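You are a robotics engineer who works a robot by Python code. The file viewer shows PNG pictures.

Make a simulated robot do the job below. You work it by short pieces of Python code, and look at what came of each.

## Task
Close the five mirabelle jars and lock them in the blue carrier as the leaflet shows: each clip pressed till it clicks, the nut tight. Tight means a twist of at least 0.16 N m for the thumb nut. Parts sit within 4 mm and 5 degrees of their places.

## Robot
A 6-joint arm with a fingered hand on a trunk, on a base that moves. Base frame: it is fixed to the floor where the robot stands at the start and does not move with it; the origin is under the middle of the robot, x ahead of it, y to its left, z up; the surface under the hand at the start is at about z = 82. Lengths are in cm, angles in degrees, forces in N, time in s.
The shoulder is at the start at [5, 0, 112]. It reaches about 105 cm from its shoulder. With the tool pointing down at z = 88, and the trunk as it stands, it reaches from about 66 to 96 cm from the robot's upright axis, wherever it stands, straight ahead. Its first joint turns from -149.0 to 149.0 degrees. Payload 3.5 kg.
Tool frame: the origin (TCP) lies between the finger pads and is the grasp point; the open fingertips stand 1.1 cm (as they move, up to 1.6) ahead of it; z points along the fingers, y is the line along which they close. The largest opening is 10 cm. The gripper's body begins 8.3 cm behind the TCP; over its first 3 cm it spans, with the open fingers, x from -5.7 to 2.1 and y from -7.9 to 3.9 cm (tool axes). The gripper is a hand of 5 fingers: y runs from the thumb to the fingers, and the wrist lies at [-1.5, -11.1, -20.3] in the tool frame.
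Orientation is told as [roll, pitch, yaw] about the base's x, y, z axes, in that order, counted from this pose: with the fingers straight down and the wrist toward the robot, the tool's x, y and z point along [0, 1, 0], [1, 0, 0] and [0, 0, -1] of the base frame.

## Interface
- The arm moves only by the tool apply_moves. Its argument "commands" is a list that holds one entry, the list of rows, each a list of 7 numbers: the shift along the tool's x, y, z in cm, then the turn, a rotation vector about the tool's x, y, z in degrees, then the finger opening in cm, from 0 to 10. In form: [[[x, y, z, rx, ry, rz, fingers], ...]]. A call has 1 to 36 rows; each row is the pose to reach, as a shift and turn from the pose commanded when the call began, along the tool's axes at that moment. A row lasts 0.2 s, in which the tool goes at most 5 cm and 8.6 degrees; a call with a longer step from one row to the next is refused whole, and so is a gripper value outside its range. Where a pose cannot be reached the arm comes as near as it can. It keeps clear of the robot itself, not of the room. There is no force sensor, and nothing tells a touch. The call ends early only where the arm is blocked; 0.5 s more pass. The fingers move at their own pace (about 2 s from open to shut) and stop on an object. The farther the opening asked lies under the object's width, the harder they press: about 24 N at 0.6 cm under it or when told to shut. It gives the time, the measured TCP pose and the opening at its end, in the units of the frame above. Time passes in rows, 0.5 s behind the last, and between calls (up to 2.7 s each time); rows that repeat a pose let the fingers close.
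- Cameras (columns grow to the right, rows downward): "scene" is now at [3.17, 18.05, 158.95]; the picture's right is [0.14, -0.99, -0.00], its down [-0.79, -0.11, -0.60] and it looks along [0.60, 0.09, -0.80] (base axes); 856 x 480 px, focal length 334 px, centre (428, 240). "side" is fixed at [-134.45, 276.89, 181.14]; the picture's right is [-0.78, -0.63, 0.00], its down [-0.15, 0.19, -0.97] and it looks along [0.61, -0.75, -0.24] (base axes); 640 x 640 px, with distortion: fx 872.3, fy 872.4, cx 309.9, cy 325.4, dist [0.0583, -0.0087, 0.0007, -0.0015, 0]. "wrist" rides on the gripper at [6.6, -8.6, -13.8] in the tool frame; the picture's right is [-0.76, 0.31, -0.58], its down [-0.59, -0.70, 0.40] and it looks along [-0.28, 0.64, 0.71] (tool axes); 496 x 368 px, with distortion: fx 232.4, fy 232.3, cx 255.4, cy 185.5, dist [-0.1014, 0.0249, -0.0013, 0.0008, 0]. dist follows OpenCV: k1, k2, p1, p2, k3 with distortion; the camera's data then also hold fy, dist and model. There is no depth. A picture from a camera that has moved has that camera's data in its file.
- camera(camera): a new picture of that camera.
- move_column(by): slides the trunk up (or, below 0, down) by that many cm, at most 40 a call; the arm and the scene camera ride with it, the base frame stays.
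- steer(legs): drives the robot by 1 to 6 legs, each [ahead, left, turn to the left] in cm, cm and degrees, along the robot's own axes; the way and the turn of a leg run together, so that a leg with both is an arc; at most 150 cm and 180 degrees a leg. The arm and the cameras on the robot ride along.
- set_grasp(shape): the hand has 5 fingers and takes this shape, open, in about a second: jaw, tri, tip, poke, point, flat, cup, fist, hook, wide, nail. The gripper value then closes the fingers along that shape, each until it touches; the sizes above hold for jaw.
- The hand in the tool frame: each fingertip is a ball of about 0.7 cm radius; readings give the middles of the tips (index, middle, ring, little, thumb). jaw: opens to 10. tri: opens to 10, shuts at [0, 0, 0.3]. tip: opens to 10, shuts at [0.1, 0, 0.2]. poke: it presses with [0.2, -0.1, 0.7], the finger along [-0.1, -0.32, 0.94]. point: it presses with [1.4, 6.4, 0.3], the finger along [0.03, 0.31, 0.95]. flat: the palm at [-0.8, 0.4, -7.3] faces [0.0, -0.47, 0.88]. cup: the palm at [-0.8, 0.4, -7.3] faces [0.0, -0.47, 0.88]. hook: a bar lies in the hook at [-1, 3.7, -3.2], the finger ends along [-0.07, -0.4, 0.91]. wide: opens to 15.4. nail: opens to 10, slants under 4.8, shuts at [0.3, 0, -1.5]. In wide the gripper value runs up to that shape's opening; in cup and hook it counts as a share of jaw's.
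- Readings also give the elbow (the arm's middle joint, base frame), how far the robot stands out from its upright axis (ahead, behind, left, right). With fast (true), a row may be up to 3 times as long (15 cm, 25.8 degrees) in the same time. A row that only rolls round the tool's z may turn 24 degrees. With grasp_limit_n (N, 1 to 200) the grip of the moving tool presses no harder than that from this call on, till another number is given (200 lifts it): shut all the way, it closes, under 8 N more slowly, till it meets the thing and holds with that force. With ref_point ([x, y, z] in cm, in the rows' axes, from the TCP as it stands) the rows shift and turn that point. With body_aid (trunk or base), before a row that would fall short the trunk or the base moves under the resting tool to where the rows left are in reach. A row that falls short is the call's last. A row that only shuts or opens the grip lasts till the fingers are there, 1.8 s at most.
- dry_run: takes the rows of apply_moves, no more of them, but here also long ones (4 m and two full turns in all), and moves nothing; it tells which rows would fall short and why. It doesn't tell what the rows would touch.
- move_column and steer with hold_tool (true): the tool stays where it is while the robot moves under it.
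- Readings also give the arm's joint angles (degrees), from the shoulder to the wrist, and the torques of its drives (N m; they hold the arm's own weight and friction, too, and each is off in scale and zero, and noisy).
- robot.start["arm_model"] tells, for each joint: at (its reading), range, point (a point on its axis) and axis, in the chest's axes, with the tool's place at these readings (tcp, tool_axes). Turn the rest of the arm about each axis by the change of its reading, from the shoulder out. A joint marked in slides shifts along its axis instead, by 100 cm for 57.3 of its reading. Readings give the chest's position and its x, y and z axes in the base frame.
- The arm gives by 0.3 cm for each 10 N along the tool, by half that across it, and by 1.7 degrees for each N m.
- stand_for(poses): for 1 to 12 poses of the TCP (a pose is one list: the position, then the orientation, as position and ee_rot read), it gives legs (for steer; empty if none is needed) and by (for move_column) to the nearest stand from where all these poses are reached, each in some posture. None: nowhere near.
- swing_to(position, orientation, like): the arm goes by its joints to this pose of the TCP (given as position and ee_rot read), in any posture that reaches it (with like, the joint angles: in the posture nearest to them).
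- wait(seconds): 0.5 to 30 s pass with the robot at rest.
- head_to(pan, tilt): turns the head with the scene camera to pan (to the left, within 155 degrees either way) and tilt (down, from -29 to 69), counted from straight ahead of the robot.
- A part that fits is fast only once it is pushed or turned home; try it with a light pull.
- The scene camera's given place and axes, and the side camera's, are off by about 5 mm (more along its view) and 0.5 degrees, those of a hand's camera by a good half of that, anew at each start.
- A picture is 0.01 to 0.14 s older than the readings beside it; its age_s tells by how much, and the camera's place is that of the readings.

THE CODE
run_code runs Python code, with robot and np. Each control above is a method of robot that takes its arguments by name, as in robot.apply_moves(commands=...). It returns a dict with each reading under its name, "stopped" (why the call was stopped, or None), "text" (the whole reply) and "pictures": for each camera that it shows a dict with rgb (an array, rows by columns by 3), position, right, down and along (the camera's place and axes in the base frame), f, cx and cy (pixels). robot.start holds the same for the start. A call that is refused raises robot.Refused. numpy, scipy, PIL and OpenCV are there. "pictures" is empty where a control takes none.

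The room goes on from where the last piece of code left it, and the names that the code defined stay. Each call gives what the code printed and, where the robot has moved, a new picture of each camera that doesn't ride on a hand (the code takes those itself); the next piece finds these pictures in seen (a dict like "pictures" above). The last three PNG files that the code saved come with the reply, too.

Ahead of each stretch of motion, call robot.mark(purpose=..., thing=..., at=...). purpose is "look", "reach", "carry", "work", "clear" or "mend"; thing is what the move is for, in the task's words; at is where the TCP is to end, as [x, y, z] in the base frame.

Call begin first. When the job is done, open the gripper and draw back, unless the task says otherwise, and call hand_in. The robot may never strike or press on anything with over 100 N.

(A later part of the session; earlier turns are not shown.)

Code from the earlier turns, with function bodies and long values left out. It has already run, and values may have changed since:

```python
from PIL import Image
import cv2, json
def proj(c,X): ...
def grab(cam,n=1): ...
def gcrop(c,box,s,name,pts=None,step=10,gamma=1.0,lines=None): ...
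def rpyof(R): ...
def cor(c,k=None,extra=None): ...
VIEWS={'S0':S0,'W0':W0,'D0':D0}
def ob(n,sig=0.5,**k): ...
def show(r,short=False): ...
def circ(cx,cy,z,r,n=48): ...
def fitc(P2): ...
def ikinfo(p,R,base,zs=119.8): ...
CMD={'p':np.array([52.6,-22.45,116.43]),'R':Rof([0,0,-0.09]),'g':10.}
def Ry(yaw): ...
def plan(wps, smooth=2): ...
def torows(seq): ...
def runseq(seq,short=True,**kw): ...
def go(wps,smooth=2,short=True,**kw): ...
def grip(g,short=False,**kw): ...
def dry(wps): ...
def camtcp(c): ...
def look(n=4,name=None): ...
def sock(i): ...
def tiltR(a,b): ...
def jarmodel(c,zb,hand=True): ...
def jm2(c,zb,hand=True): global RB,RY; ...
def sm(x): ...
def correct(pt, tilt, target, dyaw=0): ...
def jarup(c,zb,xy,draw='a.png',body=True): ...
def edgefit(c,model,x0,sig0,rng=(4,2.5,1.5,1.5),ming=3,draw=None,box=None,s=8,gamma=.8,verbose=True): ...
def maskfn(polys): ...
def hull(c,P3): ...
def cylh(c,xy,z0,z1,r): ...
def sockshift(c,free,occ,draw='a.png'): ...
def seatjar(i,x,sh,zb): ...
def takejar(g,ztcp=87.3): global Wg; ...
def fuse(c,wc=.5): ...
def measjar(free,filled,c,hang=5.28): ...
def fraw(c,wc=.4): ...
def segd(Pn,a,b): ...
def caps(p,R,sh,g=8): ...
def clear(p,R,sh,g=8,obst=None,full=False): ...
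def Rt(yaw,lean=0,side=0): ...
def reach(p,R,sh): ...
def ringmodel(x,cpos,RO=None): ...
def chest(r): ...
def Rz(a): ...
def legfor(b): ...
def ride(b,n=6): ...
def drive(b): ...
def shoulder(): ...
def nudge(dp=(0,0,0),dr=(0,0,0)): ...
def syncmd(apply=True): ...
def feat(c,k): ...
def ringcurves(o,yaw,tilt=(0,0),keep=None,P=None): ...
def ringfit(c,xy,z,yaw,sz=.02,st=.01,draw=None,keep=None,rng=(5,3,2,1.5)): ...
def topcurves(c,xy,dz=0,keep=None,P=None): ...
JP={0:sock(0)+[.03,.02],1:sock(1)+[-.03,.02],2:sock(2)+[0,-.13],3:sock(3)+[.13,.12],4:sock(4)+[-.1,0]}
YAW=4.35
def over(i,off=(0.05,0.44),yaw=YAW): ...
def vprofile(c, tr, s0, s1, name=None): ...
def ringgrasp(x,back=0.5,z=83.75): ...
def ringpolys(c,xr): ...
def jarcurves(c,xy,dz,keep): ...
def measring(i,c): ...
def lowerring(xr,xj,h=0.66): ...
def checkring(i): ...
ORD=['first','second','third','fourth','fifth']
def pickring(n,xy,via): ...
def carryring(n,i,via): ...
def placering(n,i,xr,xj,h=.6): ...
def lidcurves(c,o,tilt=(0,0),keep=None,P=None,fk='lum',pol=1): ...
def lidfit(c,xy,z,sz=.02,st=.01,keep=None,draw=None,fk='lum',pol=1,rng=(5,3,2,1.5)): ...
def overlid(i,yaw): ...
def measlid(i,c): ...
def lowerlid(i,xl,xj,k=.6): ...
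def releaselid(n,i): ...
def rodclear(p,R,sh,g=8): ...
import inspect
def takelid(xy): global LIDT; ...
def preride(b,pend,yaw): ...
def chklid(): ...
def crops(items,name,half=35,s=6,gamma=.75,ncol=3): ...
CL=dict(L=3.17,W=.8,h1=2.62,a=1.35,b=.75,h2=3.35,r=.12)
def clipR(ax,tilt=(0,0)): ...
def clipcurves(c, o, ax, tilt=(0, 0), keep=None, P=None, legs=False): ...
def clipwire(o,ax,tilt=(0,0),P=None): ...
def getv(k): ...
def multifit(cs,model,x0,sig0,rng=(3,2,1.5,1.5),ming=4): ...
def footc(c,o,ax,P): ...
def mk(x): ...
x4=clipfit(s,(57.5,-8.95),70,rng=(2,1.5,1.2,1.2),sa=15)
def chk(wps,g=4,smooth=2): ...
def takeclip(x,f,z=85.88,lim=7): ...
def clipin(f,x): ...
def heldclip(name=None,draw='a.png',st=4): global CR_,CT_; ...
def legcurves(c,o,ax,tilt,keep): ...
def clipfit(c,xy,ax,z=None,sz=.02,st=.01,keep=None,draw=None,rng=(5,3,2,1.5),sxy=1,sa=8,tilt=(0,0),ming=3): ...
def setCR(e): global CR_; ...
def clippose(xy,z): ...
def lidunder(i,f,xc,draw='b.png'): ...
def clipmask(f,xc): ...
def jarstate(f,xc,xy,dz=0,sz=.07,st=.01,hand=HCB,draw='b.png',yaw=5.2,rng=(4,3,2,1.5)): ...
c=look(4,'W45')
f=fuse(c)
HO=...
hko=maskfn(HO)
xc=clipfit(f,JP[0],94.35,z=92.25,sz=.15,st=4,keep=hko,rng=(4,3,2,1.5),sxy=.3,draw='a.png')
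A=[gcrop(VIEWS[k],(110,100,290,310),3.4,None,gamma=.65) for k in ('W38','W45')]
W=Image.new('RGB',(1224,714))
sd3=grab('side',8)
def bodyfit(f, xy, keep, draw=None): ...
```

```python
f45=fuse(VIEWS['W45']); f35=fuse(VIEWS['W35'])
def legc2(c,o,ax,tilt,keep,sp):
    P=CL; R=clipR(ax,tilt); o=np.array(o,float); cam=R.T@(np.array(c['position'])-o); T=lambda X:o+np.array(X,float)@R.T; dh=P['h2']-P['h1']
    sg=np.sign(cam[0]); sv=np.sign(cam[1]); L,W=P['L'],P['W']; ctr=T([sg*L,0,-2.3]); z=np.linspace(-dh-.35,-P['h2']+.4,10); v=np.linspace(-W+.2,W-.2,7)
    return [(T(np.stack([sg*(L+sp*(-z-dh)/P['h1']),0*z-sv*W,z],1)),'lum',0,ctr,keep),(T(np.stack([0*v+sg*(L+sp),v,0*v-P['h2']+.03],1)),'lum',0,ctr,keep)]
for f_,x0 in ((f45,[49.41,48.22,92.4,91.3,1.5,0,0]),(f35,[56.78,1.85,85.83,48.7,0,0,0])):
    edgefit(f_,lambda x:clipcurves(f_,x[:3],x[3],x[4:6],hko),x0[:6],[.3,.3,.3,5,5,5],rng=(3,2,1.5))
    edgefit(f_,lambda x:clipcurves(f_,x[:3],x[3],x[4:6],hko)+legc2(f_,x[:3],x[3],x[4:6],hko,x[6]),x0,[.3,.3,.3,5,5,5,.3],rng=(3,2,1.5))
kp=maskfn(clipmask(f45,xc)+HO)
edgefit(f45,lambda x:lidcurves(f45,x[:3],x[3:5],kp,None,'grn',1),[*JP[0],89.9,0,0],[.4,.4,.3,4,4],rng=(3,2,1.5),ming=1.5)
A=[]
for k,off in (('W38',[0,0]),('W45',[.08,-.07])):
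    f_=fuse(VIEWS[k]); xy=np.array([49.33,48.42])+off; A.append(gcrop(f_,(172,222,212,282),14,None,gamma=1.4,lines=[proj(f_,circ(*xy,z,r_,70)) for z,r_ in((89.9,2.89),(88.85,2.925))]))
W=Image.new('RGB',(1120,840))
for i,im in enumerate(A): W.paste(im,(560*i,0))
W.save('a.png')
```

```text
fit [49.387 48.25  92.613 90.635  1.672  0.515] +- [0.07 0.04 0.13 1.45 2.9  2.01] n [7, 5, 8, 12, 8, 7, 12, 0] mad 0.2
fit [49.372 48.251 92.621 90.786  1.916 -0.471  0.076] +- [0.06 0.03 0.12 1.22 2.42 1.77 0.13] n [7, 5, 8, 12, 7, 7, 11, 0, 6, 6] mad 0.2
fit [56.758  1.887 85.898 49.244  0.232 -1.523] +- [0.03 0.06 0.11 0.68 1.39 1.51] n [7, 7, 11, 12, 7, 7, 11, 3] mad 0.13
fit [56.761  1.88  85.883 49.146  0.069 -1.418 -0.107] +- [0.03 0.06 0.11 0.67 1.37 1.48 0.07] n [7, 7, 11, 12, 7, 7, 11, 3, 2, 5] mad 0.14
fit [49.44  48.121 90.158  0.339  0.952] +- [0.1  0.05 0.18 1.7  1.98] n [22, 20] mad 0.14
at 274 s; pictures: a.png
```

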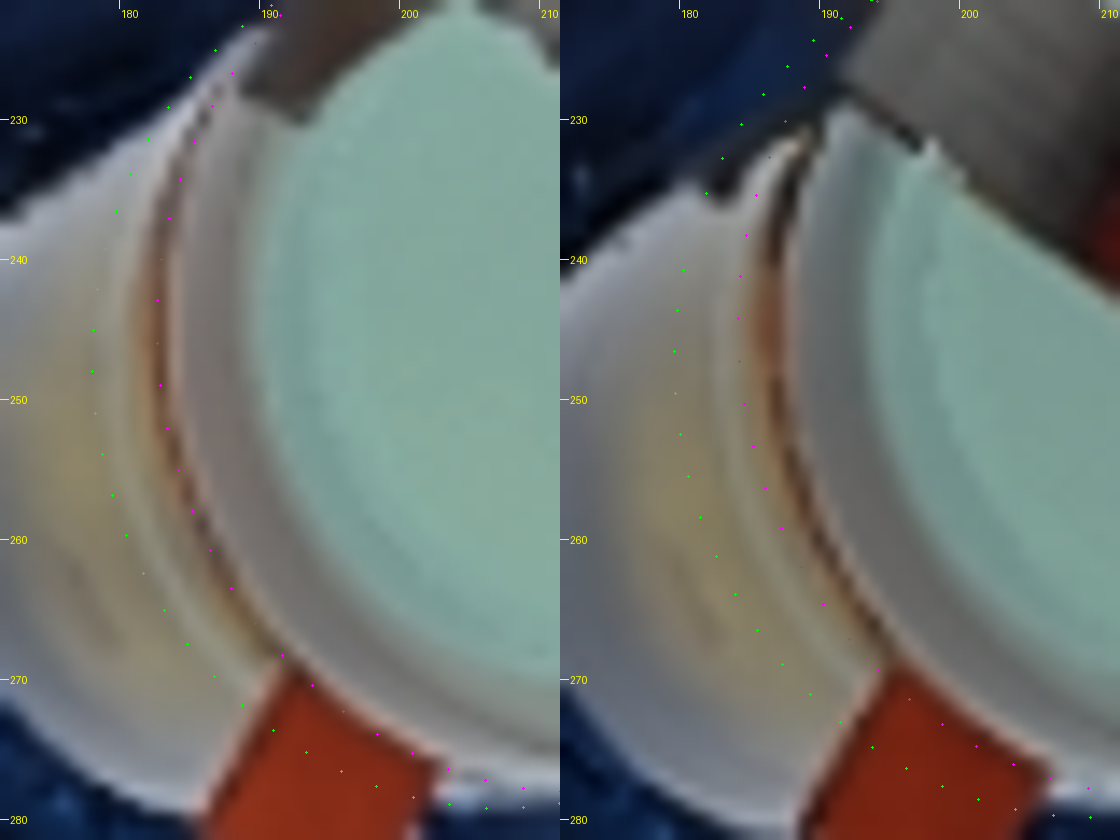

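```python
robot.mark(purpose='mend',thing='first clip',at=[49.42,48.22,92.4])
r=go([([49.42,48.22,93.8],7.3,3.0,1.5),([49.42,48.22,92.4],None,None,1)],smooth=1); print(r['joint torques'])
r=grip(0,grasp_limit_n=7)
setCR([-1,2,3]); CT_=np.array([.1,-.2,.06])
c,f,xc=heldclip('W46'); xj=jarstate(f,xc,JP[0])
```

```text
t 274.9 pos [49.35, 48.24, 92.51] rot [-0.3, 0.1, 7.0] open 2.71 stopped None
  rows 4 err [-0.07  0.02  0.11] [-0.3  0.1 -0.3]
[-0.27, 11.85, -0.69, -2.68, 0.01, 0.37, 0.29]
t 276.5 pos [49.35, 48.25, 92.51] rot [-0.3, 0.1, 7.0] open 1.23 stopped None
 tips [[0.79, 1.46, 0.35], [-0.91, 1.19, 0.41], [-2.27, -1.83, -4.55], [-3.05, -1.65, -5.49], [0.03, -1.42, 0.28]]
 q [-23.8, 82.2, 0.0, 2.0, -23.5, -52.0, 40.9] tau [0.03, 12.3, -0.81, -3.1, -0.01, 0.32, 0.25]
 base [-6.15, 12.52, 14.9] chest [-6.32, 12.53, 119.76] 14.63
  rows 1 err [-0.07  0.03  0.11] [-0.3  0.1 -0.3]
cam tcp [49.33 48.2  92.41] -cmd [-0.09 -0.02  0.01] [-0.42  0.17 -0.28]
fit [49.278 48.279 92.402 88.919  3.017 -0.937] +- [0.05 0.02 0.05 1.36 0.72 2.44] n [7, 4, 4, 0, 6, 7, 7, 0, 3, 3] mad 0.24
clip in tool [ 0.07 -0.1   0.03] rot about tool xyz [-1.2  3.3  8.1]
fit [49.494 48.137  0.01  -0.022  0.102 -0.361  0.     0.   ] +- [0.03 0.03 0.07 0.03 0.06 1.01 0.01 0.01] n [3, 21, 7, 7, 7] mad 0.15
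at 276 s; pictures: scene, side, a.png, b.png
```

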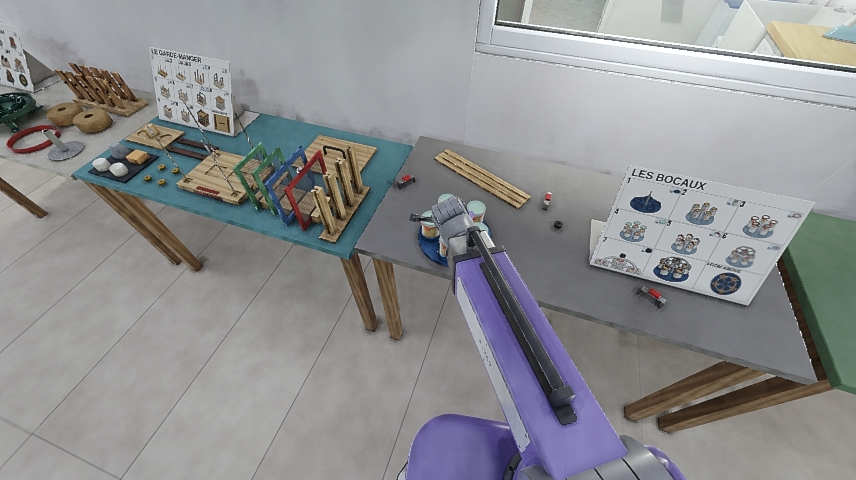

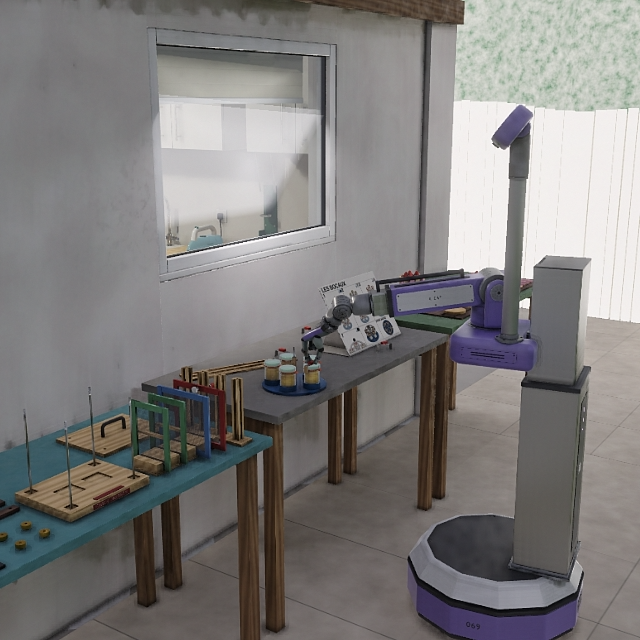

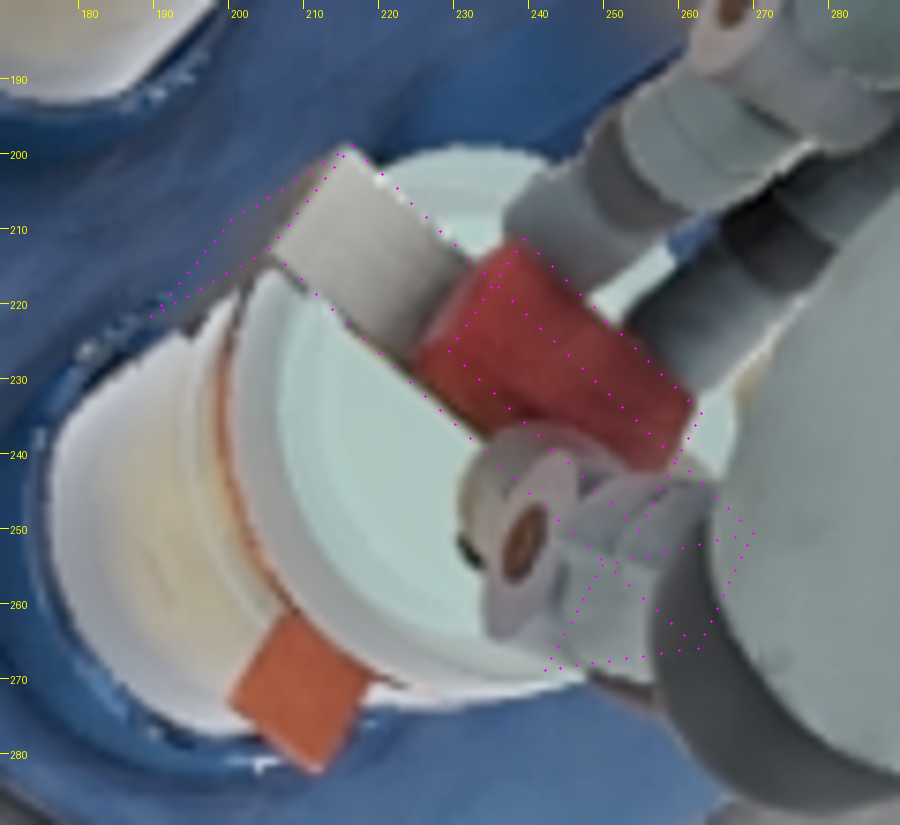

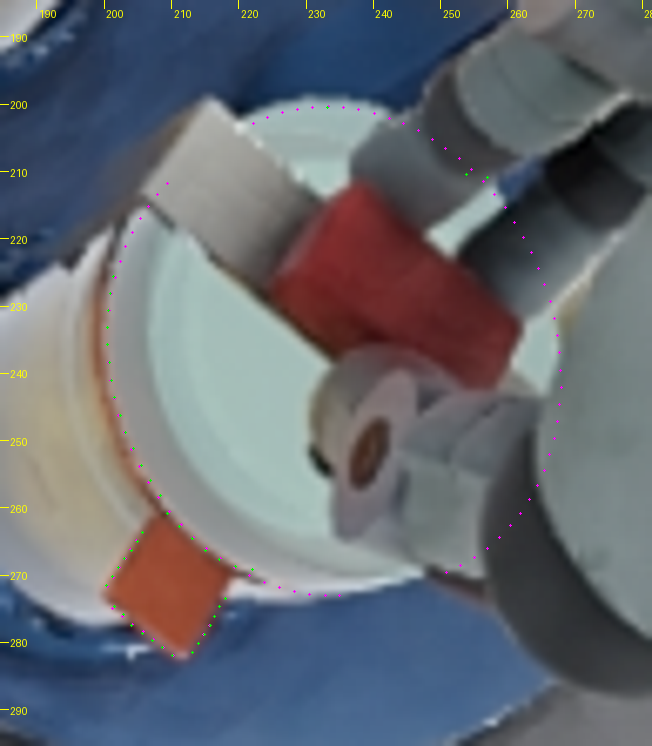

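```python
def turnabout(ctr,a,dz=0,dxy=(0,0),rate=2):
    ctr=np.r_[ctr[:2],CMD['p'][2]]; p=ctr+Rz(a)@(CMD['p']-ctr)+[*dxy,dz]
    return go([(p,Rz(a)@CMD['R'],None,.3,rate)],smooth=1,short=False)
r=turnabout([49.45,48.2],5.3,dxy=(-.05,.08))
c,f,xc=heldclip('W47'); xj=jarstate(f,xc,JP[0])
```

```text
t 277.6 pos [49.39, 48.24, 92.4] rot [0.0, 0.0, 12.4] open 1.2 stopped None
 tips [[0.96, 1.39, 0.37], [-0.91, 1.19, 0.41], [-2.28, -2.04, -5.37], [-3.2, -1.74, -6.29], [0.03, -1.42, 0.28]]
 q [-22.8, 82.1, 0.0, 1.7, -19.5, -49.5, 33.5] tau [0.44, 11.71, -1.15, -3.43, 0.18, 0.45, 0.2]
 base [-6.15, 12.52, 14.9] chest [-6.31, 12.52, 119.75] 14.63
  rows 4 err [ 0.02 -0.06  0.  ] [ 0.   0.  -0.2]
cam tcp [49.28 48.41 92.39] -cmd [-0.09  0.12 -0.01] [-0.01  0.11 -0.29]
fit [49.215 48.371 92.379 95.433  3.269 -1.737] +- [0.05 0.02 0.05 1.06 0.51 1.82] n [7, 4, 5, 0, 6, 7, 5, 0, 10, 7] mad 0.18
clip in tool [ 0.09 -0.12  0.02] rot about tool xyz [-2.3  3.   7. ]
fit [49.453 48.233 -0.012 -0.018  0.098  5.997  0.     0.   ] +- [0.03 0.03 0.06 0.03 0.06 1.02 0.01 0.01] n [4, 21, 7, 7, 7] mad 0.11
at 278 s; pictures: scene, side, a.png, b.png
```

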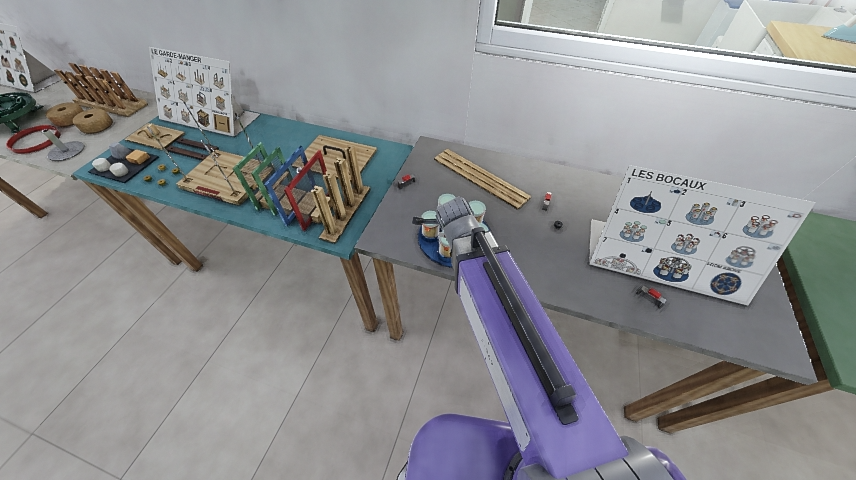

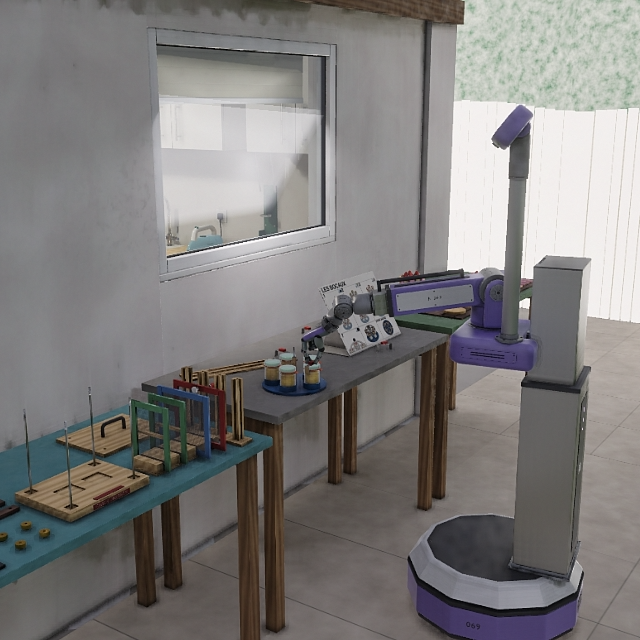

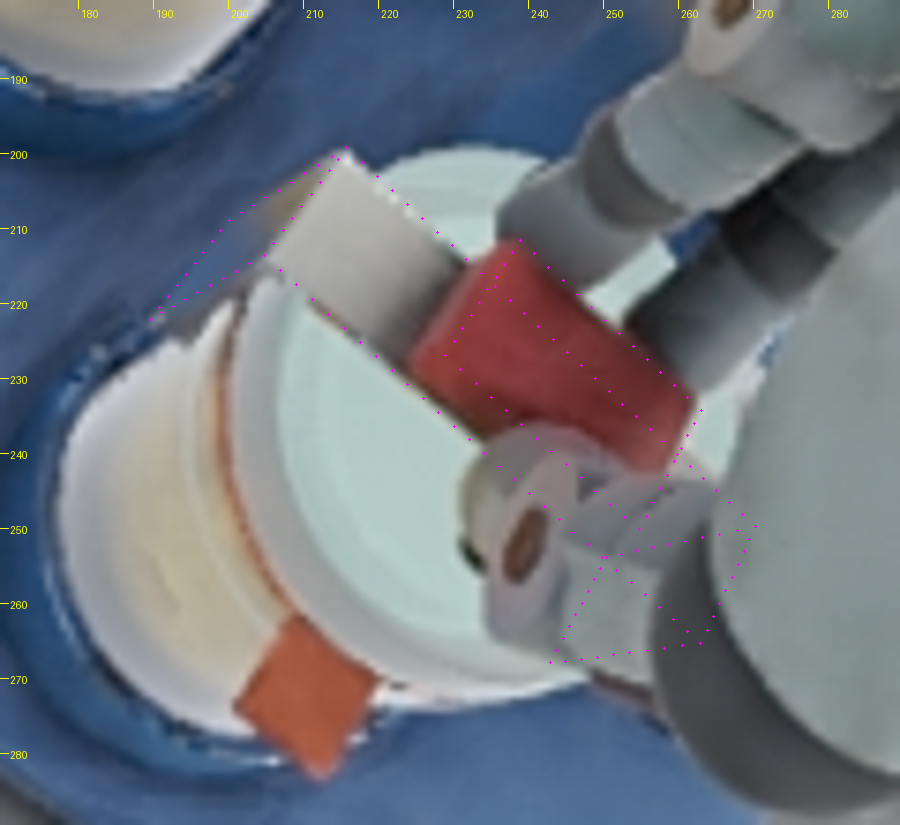

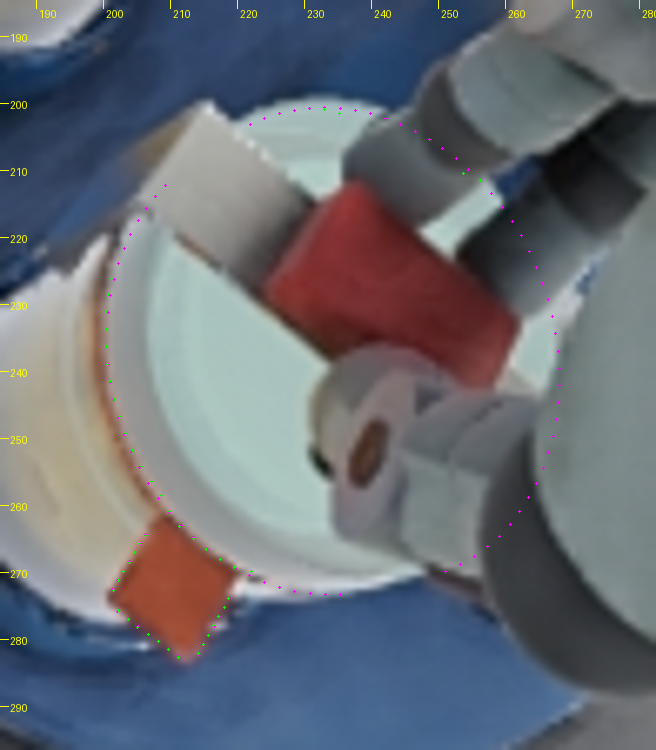

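```python
def releaseclip(n,i,yaw=None):
    robot.mark(purpose='clear',thing=ORD[n]+' clip',at=[*CMD['p'][:2],95.2])
    grip(3.6,short=True); go([([*CMD['p'][:2],95.2],yaw,None,1.5)],smooth=1)
    c=look(4,'CL%d'%i); f=fuse(c)
    xc=clipfit(f,JP[i],94.35,z=92.35,sz=.1,st=3,keep=hko,rng=(4,3,2,1.5),sxy=.3,draw='a.png'); xj=jarstate(f,xc,JP[i],hand=HO); print('JP',JP[i]); return c,f,xc,xj
c,f,xc,xj=releaseclip(0,0,yaw=4)
```

```text
t 279.3 pos [49.39, 48.23, 92.4] rot [0.0, 0.0, 12.3] open 3.51 stopped None
  rows 1 err [ 0.02 -0.07  0.  ] [ 0.   0.  -0.3]
t 280.3 pos [49.39, 48.15, 95.32] rot [0.0, 0.1, 3.8] open 3.51 stopped None
  rows 3 err [ 0.02 -0.15  0.12] [-0.   0.1 -0.2]
cam tcp [49.3  48.17 95.28] -cmd [-0.07 -0.13  0.08] [-0.    0.07 -0.36]
fit [49.28  48.345 92.535 97.726  2.634 -1.176] +- [0.04 0.03 0.07 0.56 0.64 1.57] n [7, 7, 10, 12, 7, 7, 11, 4, 6, 7] mad 0.23
fit [49.478 48.196  0.042 -0.029  0.088  6.438 -0.    -0.   ] +- [0.03 0.02 0.05 0.03 0.06 1.   0.01 0.01] n [24, 21, 7, 7, 7] mad 0.15
JP [49.343 48.386]
at 280 s; pictures: scene, side, a.png, b.png
```

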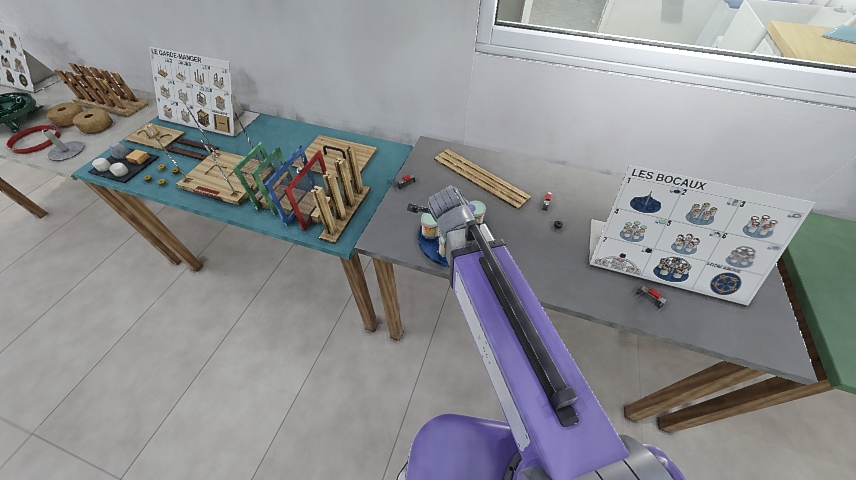

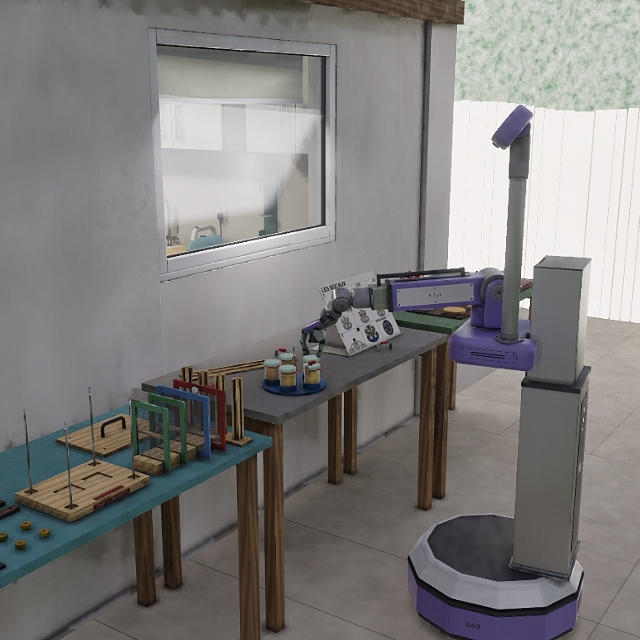

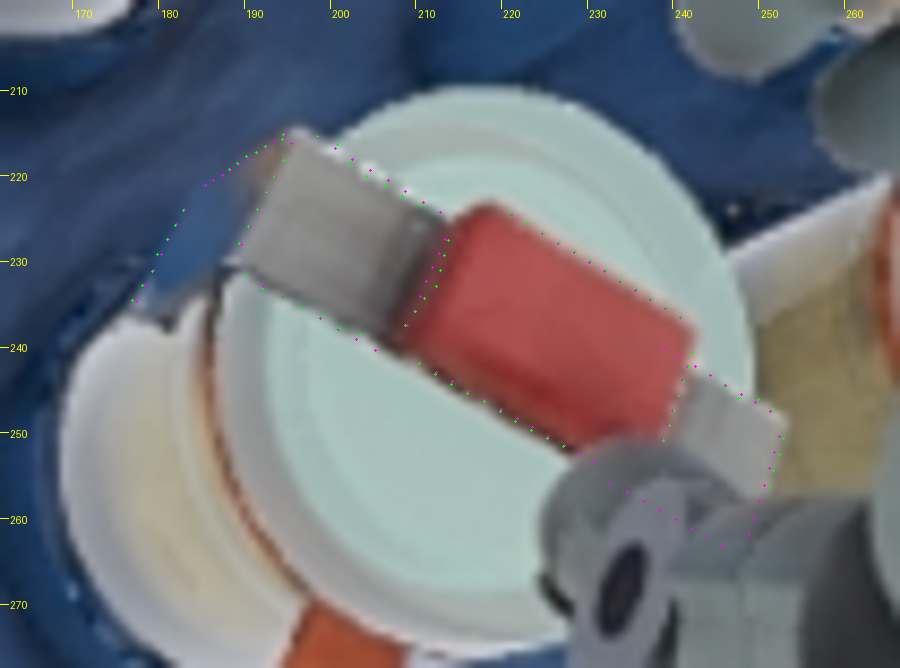

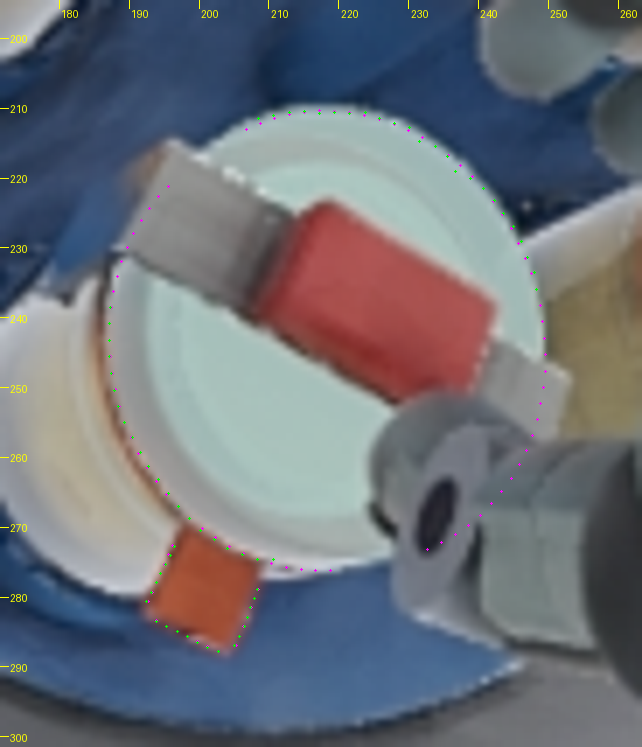

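```python
y4=x4[3]-90
wps=[([51,43,95.6],-2,4,3),([57.5,31,95],-8,None,4.5),([60,13,93.5],-18,None,4.7),([57.8,-6,90],y4,None,4.5),([*x4[:2]+[.1,.1],88.4],None,None,2)]
o=chk(wps); assert o[0]>2 and o[1]>1 and o[2]>48.5
robot.mark(purpose='reach',thing='second clip',at=[*x4[:2],85.9])
r=go(wps,short=False)
c=look(4,'W48'); f=fuse(c); x=clipfit(f,x4[:2],x4[3],keep=hko)
Image.fromarray(c['rgb']).resize((992,736),Image.BICUBIC).save('b.png')
s7=grab('scene',8); VIEWS['S7']=s7
A=[gcrop(VIEWS[k],(415,190,495,270),8,None,gamma=.8) for k in ('S6','S7')]
W=Image.new('RGB',(1280,640))
for i,im in enumerate(A): W.paste(im,(640*i,0))
W.save('a.png')
```

```text
rows 17 leaf (np.float64(3.8), 'fing') rod (np.float64(1.9), 'fing') L 50.1 53.1 q5 56.5
t 284.9 pos [57.45, -8.96, 88.4] rot [0.1, -0.1, -21.6] open 3.9 stopped None
 tips [[0.87, 2.7, 0.4], [-0.91, 2.71, 0.4], [-2.42, -1.65, -4.14], [-3.36, -1.57, -4.86], [-0.06, -2.75, 0.27]]
 q [37.2, 77.9, 0.0, 2.8, 1.3, -40.8, -1.6] tau [-0.02, 12.67, -1.23, -5.21, 0.4, 0.59, 0.25]
 base [-6.15, 12.52, 14.9] chest [-6.17, 12.32, 119.76] 14.63
  rows 17 err [ 0.16 -0.11  0.  ] [ 0.1 -0.1  0. ]
cam tcp [57.34 -8.82 88.51] -cmd [0.05 0.04 0.11] [ 0.19 -0.14 -0.01]
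fit [57.375 -8.826 85.832 68.195 -0.    -0.   ] +- [0.01 0.02 0.02 0.41 0.01 0.01] n [7, 7, 10, 12, 7, 7, 11, 3, 2, 4] mad 0.16
at 285 s; pictures: scene, side, b.png, a.png
```

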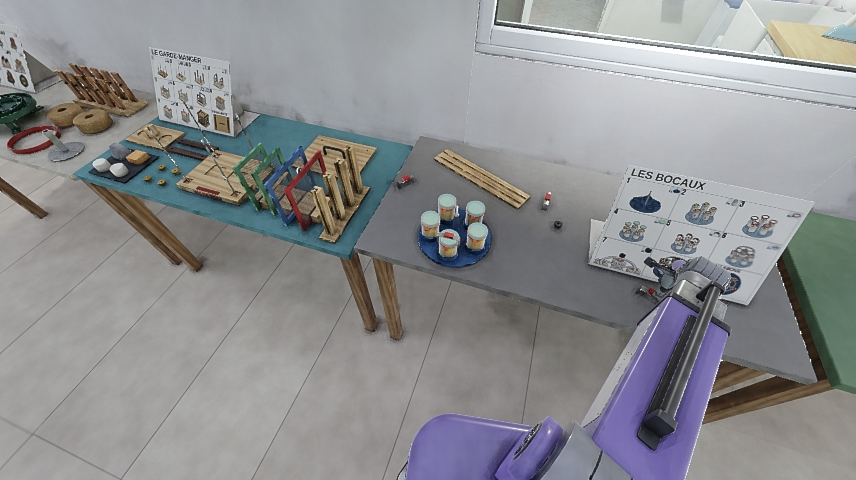

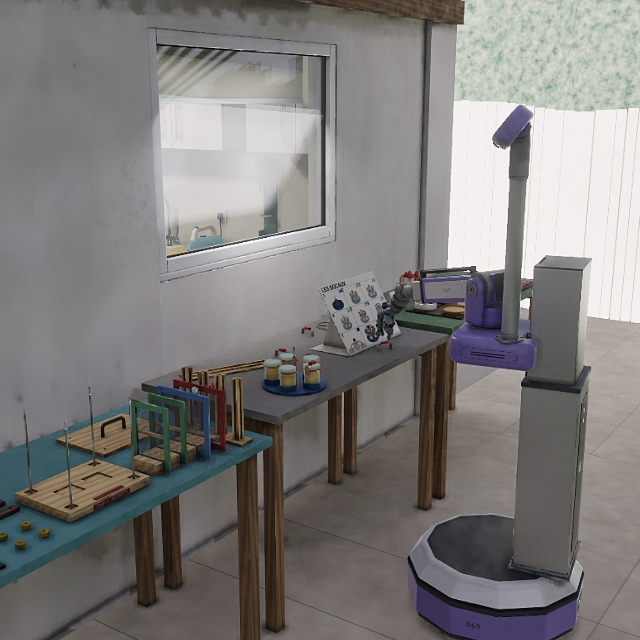

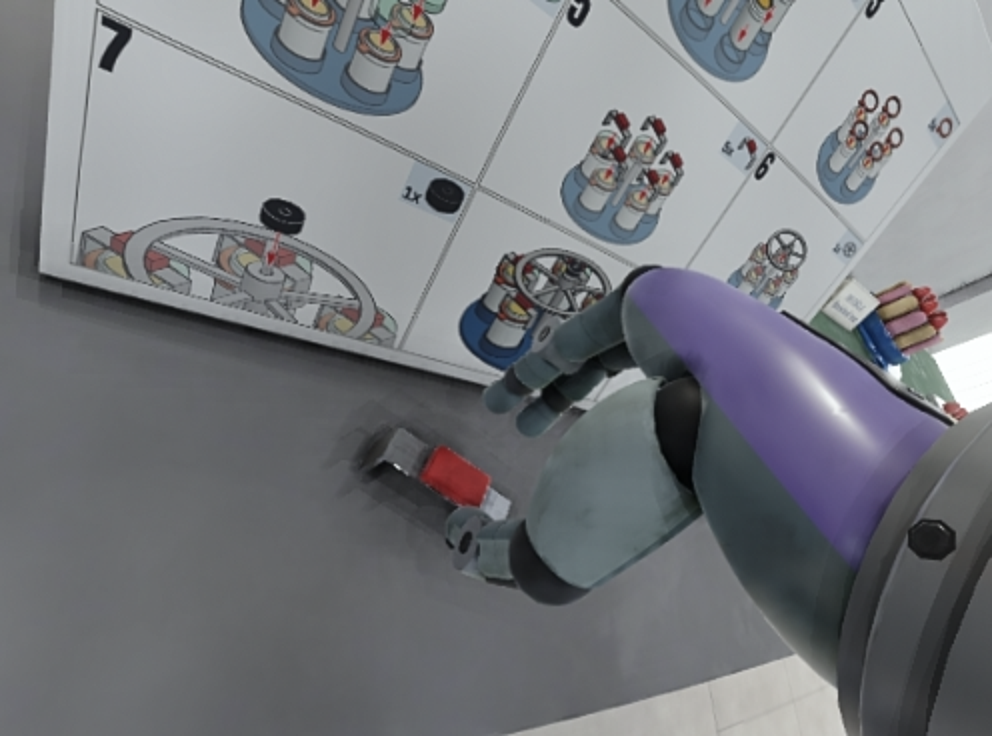

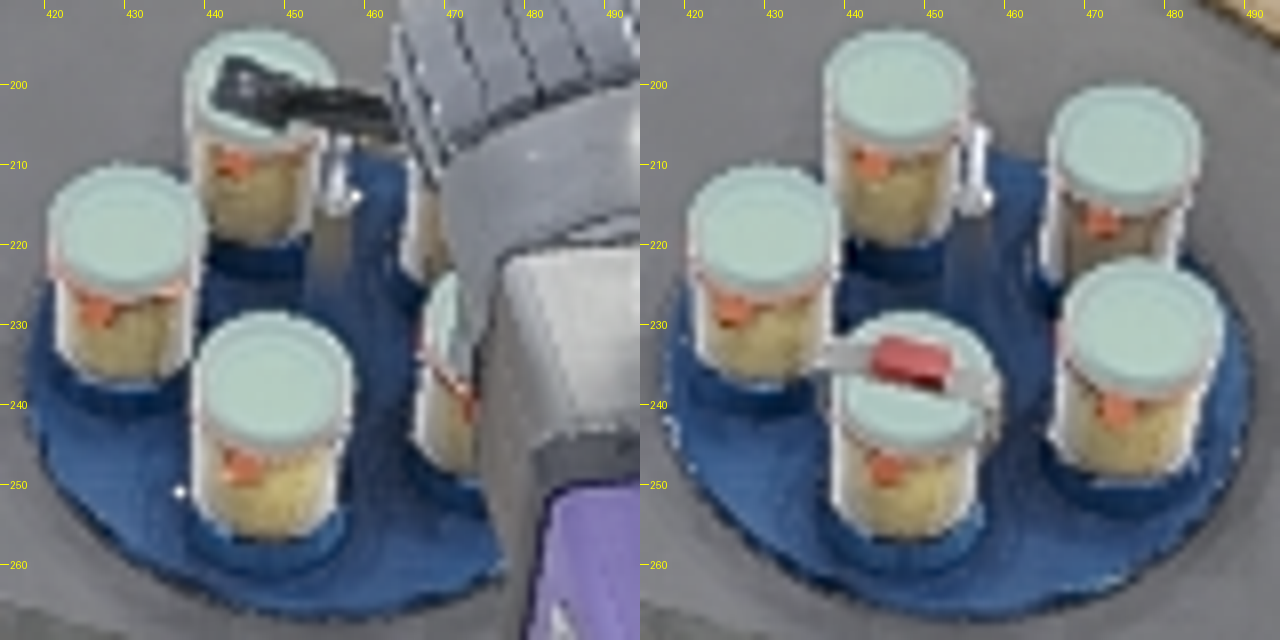

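```python
for k in ('S6','S7'):
    s=cor(VIEWS[k]); print(k)
    for i in (4,0):
        x_=edgefit(s,lambda x:lidcurves(s,x[:3],x[3:5],(lambda uv:(uv[:,1]<230.5)|(uv[:,1]>242)) if i==0 else None,None,'grn',1),[*JP[i],89.9,0,0],[.4,.4,.01,.01,.01],rng=(2,1.5,1.2),ming=1.5,verbose=False)
        def m(x):
            v=np.array(s['position'])[:2]-x[:2]; a0=np.arctan2(v[1],v[0]); out=[]
            for sg in(1,-1):
                z=np.linspace(85,87.3,8); aa=a0+sg*np.pi/2*.97; out.append((np.stack([x[0]+x[2]*np.cos(aa)+0*z,x[1]+x[2]*np.sin(aa)+0*z,z],1),'lum',1,np.r_[x[:2],86],None))
            return out
        b_=edgefit(s,m,[*JP[i],2.7],[.01,.4,.2],rng=(2,1.5,1.2),verbose=False)
        print(' ',i,'lid',(x_[:2]-JP[i]).round(2),'body y',round(b_[1]-JP[i][1],2),'r',b_[2].round(2))
s=cor(VIEWS['S7']); xs=clipfit(s,JP[0],96,z=92.3,sz=.1,st=3,rng=(1.5,1.2,1.2),sxy=.3)
gcrop(s,(430,222,468,262),18,'a.png',lines=[proj(s,clipwire(xs[:3],xs[3],xs[4:]))])
A_,B_,C_,D_=np.array([[77.8,8.9,108.3],[80.05,-32.7,108.7],[65.5,-33.8,82.3],[62.7,7.9,82.3]])
def leafrect(c,u0,u1,v0,v1,ppc=40):
    us=np.linspace(u0,u1,int((u1-u0)*41.7*ppc)); vs=np.linspace(v0,v1,int((v1-v0)*30*ppc)); U,V=np.meshgrid(us,vs); U=U[...,None];V=V[...,None]
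    P=(1-V)*((1-U)*A_+U*B_)+V*((1-U)*D_+U*C_); uv=proj(c,P.reshape(-1,3)).astype(np.float32)
    return Image.fromarray(cv2.remap(c['rgb'],uv[:,0].reshape(U.shape[:2]),uv[:,1].reshape(U.shape[:2]),cv2.INTER_CUBIC))
leafrect(f,0,1,.35,1,32).save('b.png')
```

```text
S6
  4 lid [0.29 0.04] body y 0.04 r 2.74
  0 lid [0.19 0.13] body y 0.06 r 2.77
S7
  4 lid [0.25 0.07] body y 0.05 r 2.72
  0 lid [0.2  0.25] body y -0.0 r 2.74
fit [49.286 48.347 92.298 94.978 -1.579  0.184] +- [0.09 0.06 0.1  1.87 1.69 2.59] n [7, 7, 12, 12, 15, 4, 9, 7, 10, 3] mad 0.14
at 285 s; pictures: a.png, b.png
```

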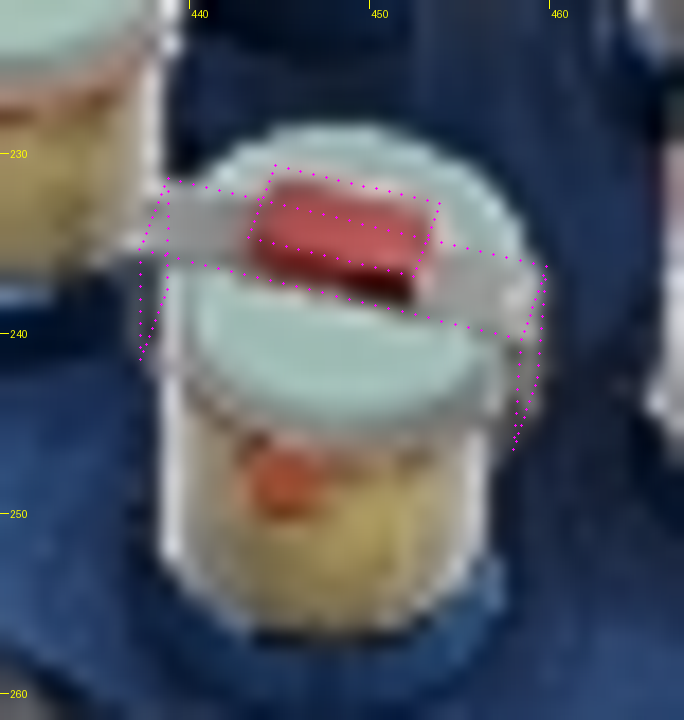

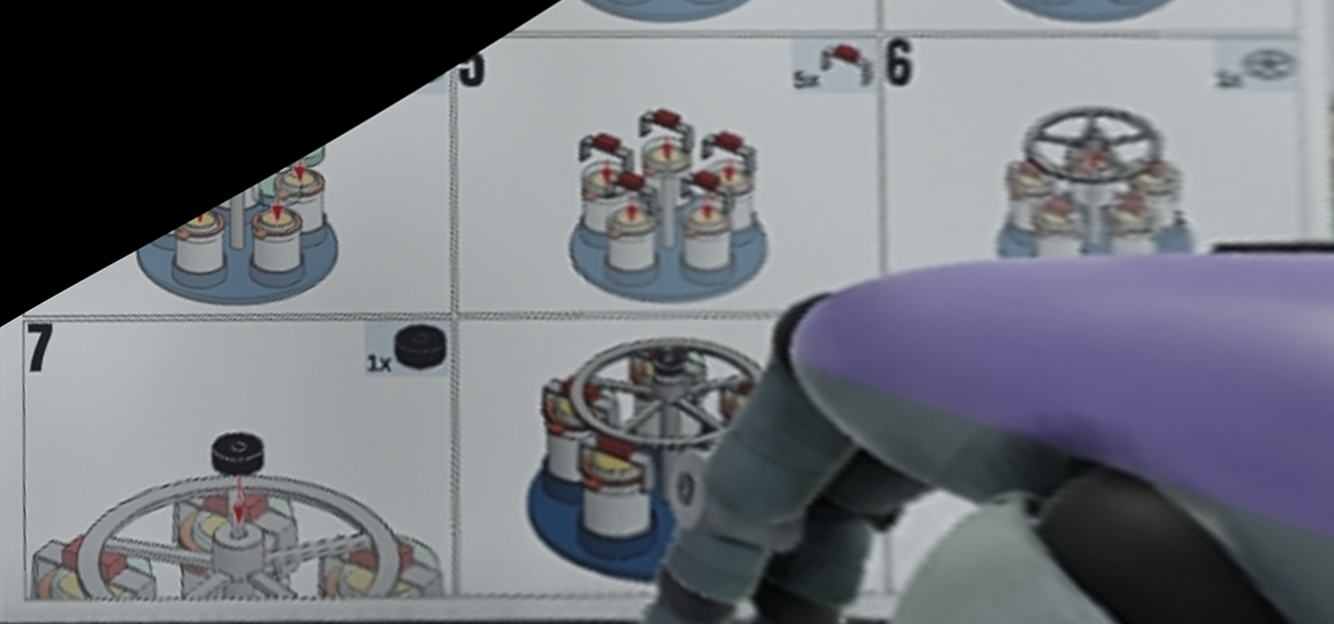

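```python
def takeclip(x,f,z=85.8,lim=7):
    xy=x[:2]-0.6*(f['p']-CMD['p'])[:2]; y=x[3]-90; y0=rpyof(CMD['R'])[2]; y=y0+((y-y0+90)%180-90); R=Rz(y-y0)@CMD['R']; xy=xy+(R@[-.08,.15,0])[:2]
    r=go([([*xy,87.2],R,3.2,1.3),([*xy,z],None,None,1.0)],smooth=1); print(r['joint torques'])
    r=grip(0,grasp_limit_n=lim); assert .7<r['opening']<1.7; return xy
xy=takeclip(x,f)
setCR([0,0,2]); CT_=np.array([.08,-.15,-.02]); c,f,xc=heldclip('W49',draw='b.png')
robot.mark(purpose='carry',thing='second clip',at=[*JP[1],95.4])
r=go([([*xy,87.1],None,None,.6),([57.8,-5.5,91],-20,None,2.5)],smooth=1,short=False,grasp_limit_n=15)
c,f,xc=heldclip('W50')
```

```text
t 286.2 pos [57.51, -8.92, 85.85] rot [0.1, -0.1, -21.6] open 3.12 stopped None
  rows 4 err [0.06 0.02 0.05] [ 0.1 -0.1  0.2]
[0.16, 12.14, -0.68, -6.57, 0.55, 0.6, 0.25]
t 287.6 pos [57.48, -8.95, 85.83] rot [0.1, -0.1, -21.6] open 1.47 stopped None
 tips [[0.89, 1.09, 0.27], [-0.83, 1.21, 0.36], [-2.36, -1.67, -4.3], [-3.15, -1.67, -5.18], [-0.04, -1.49, 0.16]]
 q [37.2, 75.3, 0.0, 3.2, 1.3, -38.2, -1.7] tau [-0.32, 12.52, -0.61, -6.37, 0.46, 0.46, 0.22]
 base [-6.15, 12.52, 14.9] chest [-6.17, 12.32, 119.76] 14.63
  rows 1 err [ 0.03 -0.01  0.03] [ 0.1 -0.1  0.2]
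cam tcp [57.31 -8.96 85.83] -cmd [-0.14 -0.02  0.03] [ 0.06 -0.12  0.25]
fit [57.221 -8.734 85.853 70.212  1.54  -0.019] +- [0.04 0.03 0.05 1.1  1.1  1.54] n [7, 4, 3, 0, 6, 7, 6, 0, 5, 6] mad 0.12
clip in tool [ 0.12 -0.27 -0.04] rot about tool xyz [ 0.6  1.4 -1.8]
t 289.2 pos [57.77, -5.54, 91.15] rot [-0.1, -0.2, -20.0] open 0.96 stopped None
 tips [[0.86, 0.94, 0.24], [-0.93, 1.07, 0.29], [-2.31, -1.9, -5.56], [-3.21, -1.65, -6.26], [0.02, -1.43, 0.3]]
 q [33.7, 80.7, 0.0, 2.0, -0.7, -43.5, 1.1] tau [0.49, 12.36, -1.25, -3.94, 0.53, 0.5, 0.22]
 base [-6.15, 12.52, 14.9] chest [-6.17, 12.33, 119.76] 14.63
  rows 6 err [-0.03 -0.04  0.15] [-0.2 -0.2 -0. ]
cam tcp [57.61 -5.47 91.17] -cmd [-0.19  0.03  0.17] [-0.14 -0.02  0.12]
fit [57.461 -5.292 91.134 72.693 -0.472 -0.583] +- [0.04 0.03 0.05 1.39 0.9  1.98] n [7, 4, 3, 0, 4, 5, 5, 0, 6, 7] mad 0.13
clip in tool [ 0.1  -0.34 -0.05] rot about tool xyz [-0.6 -0.2 -2.6]
at 289 s; pictures: scene, side, b.png, a.png
```

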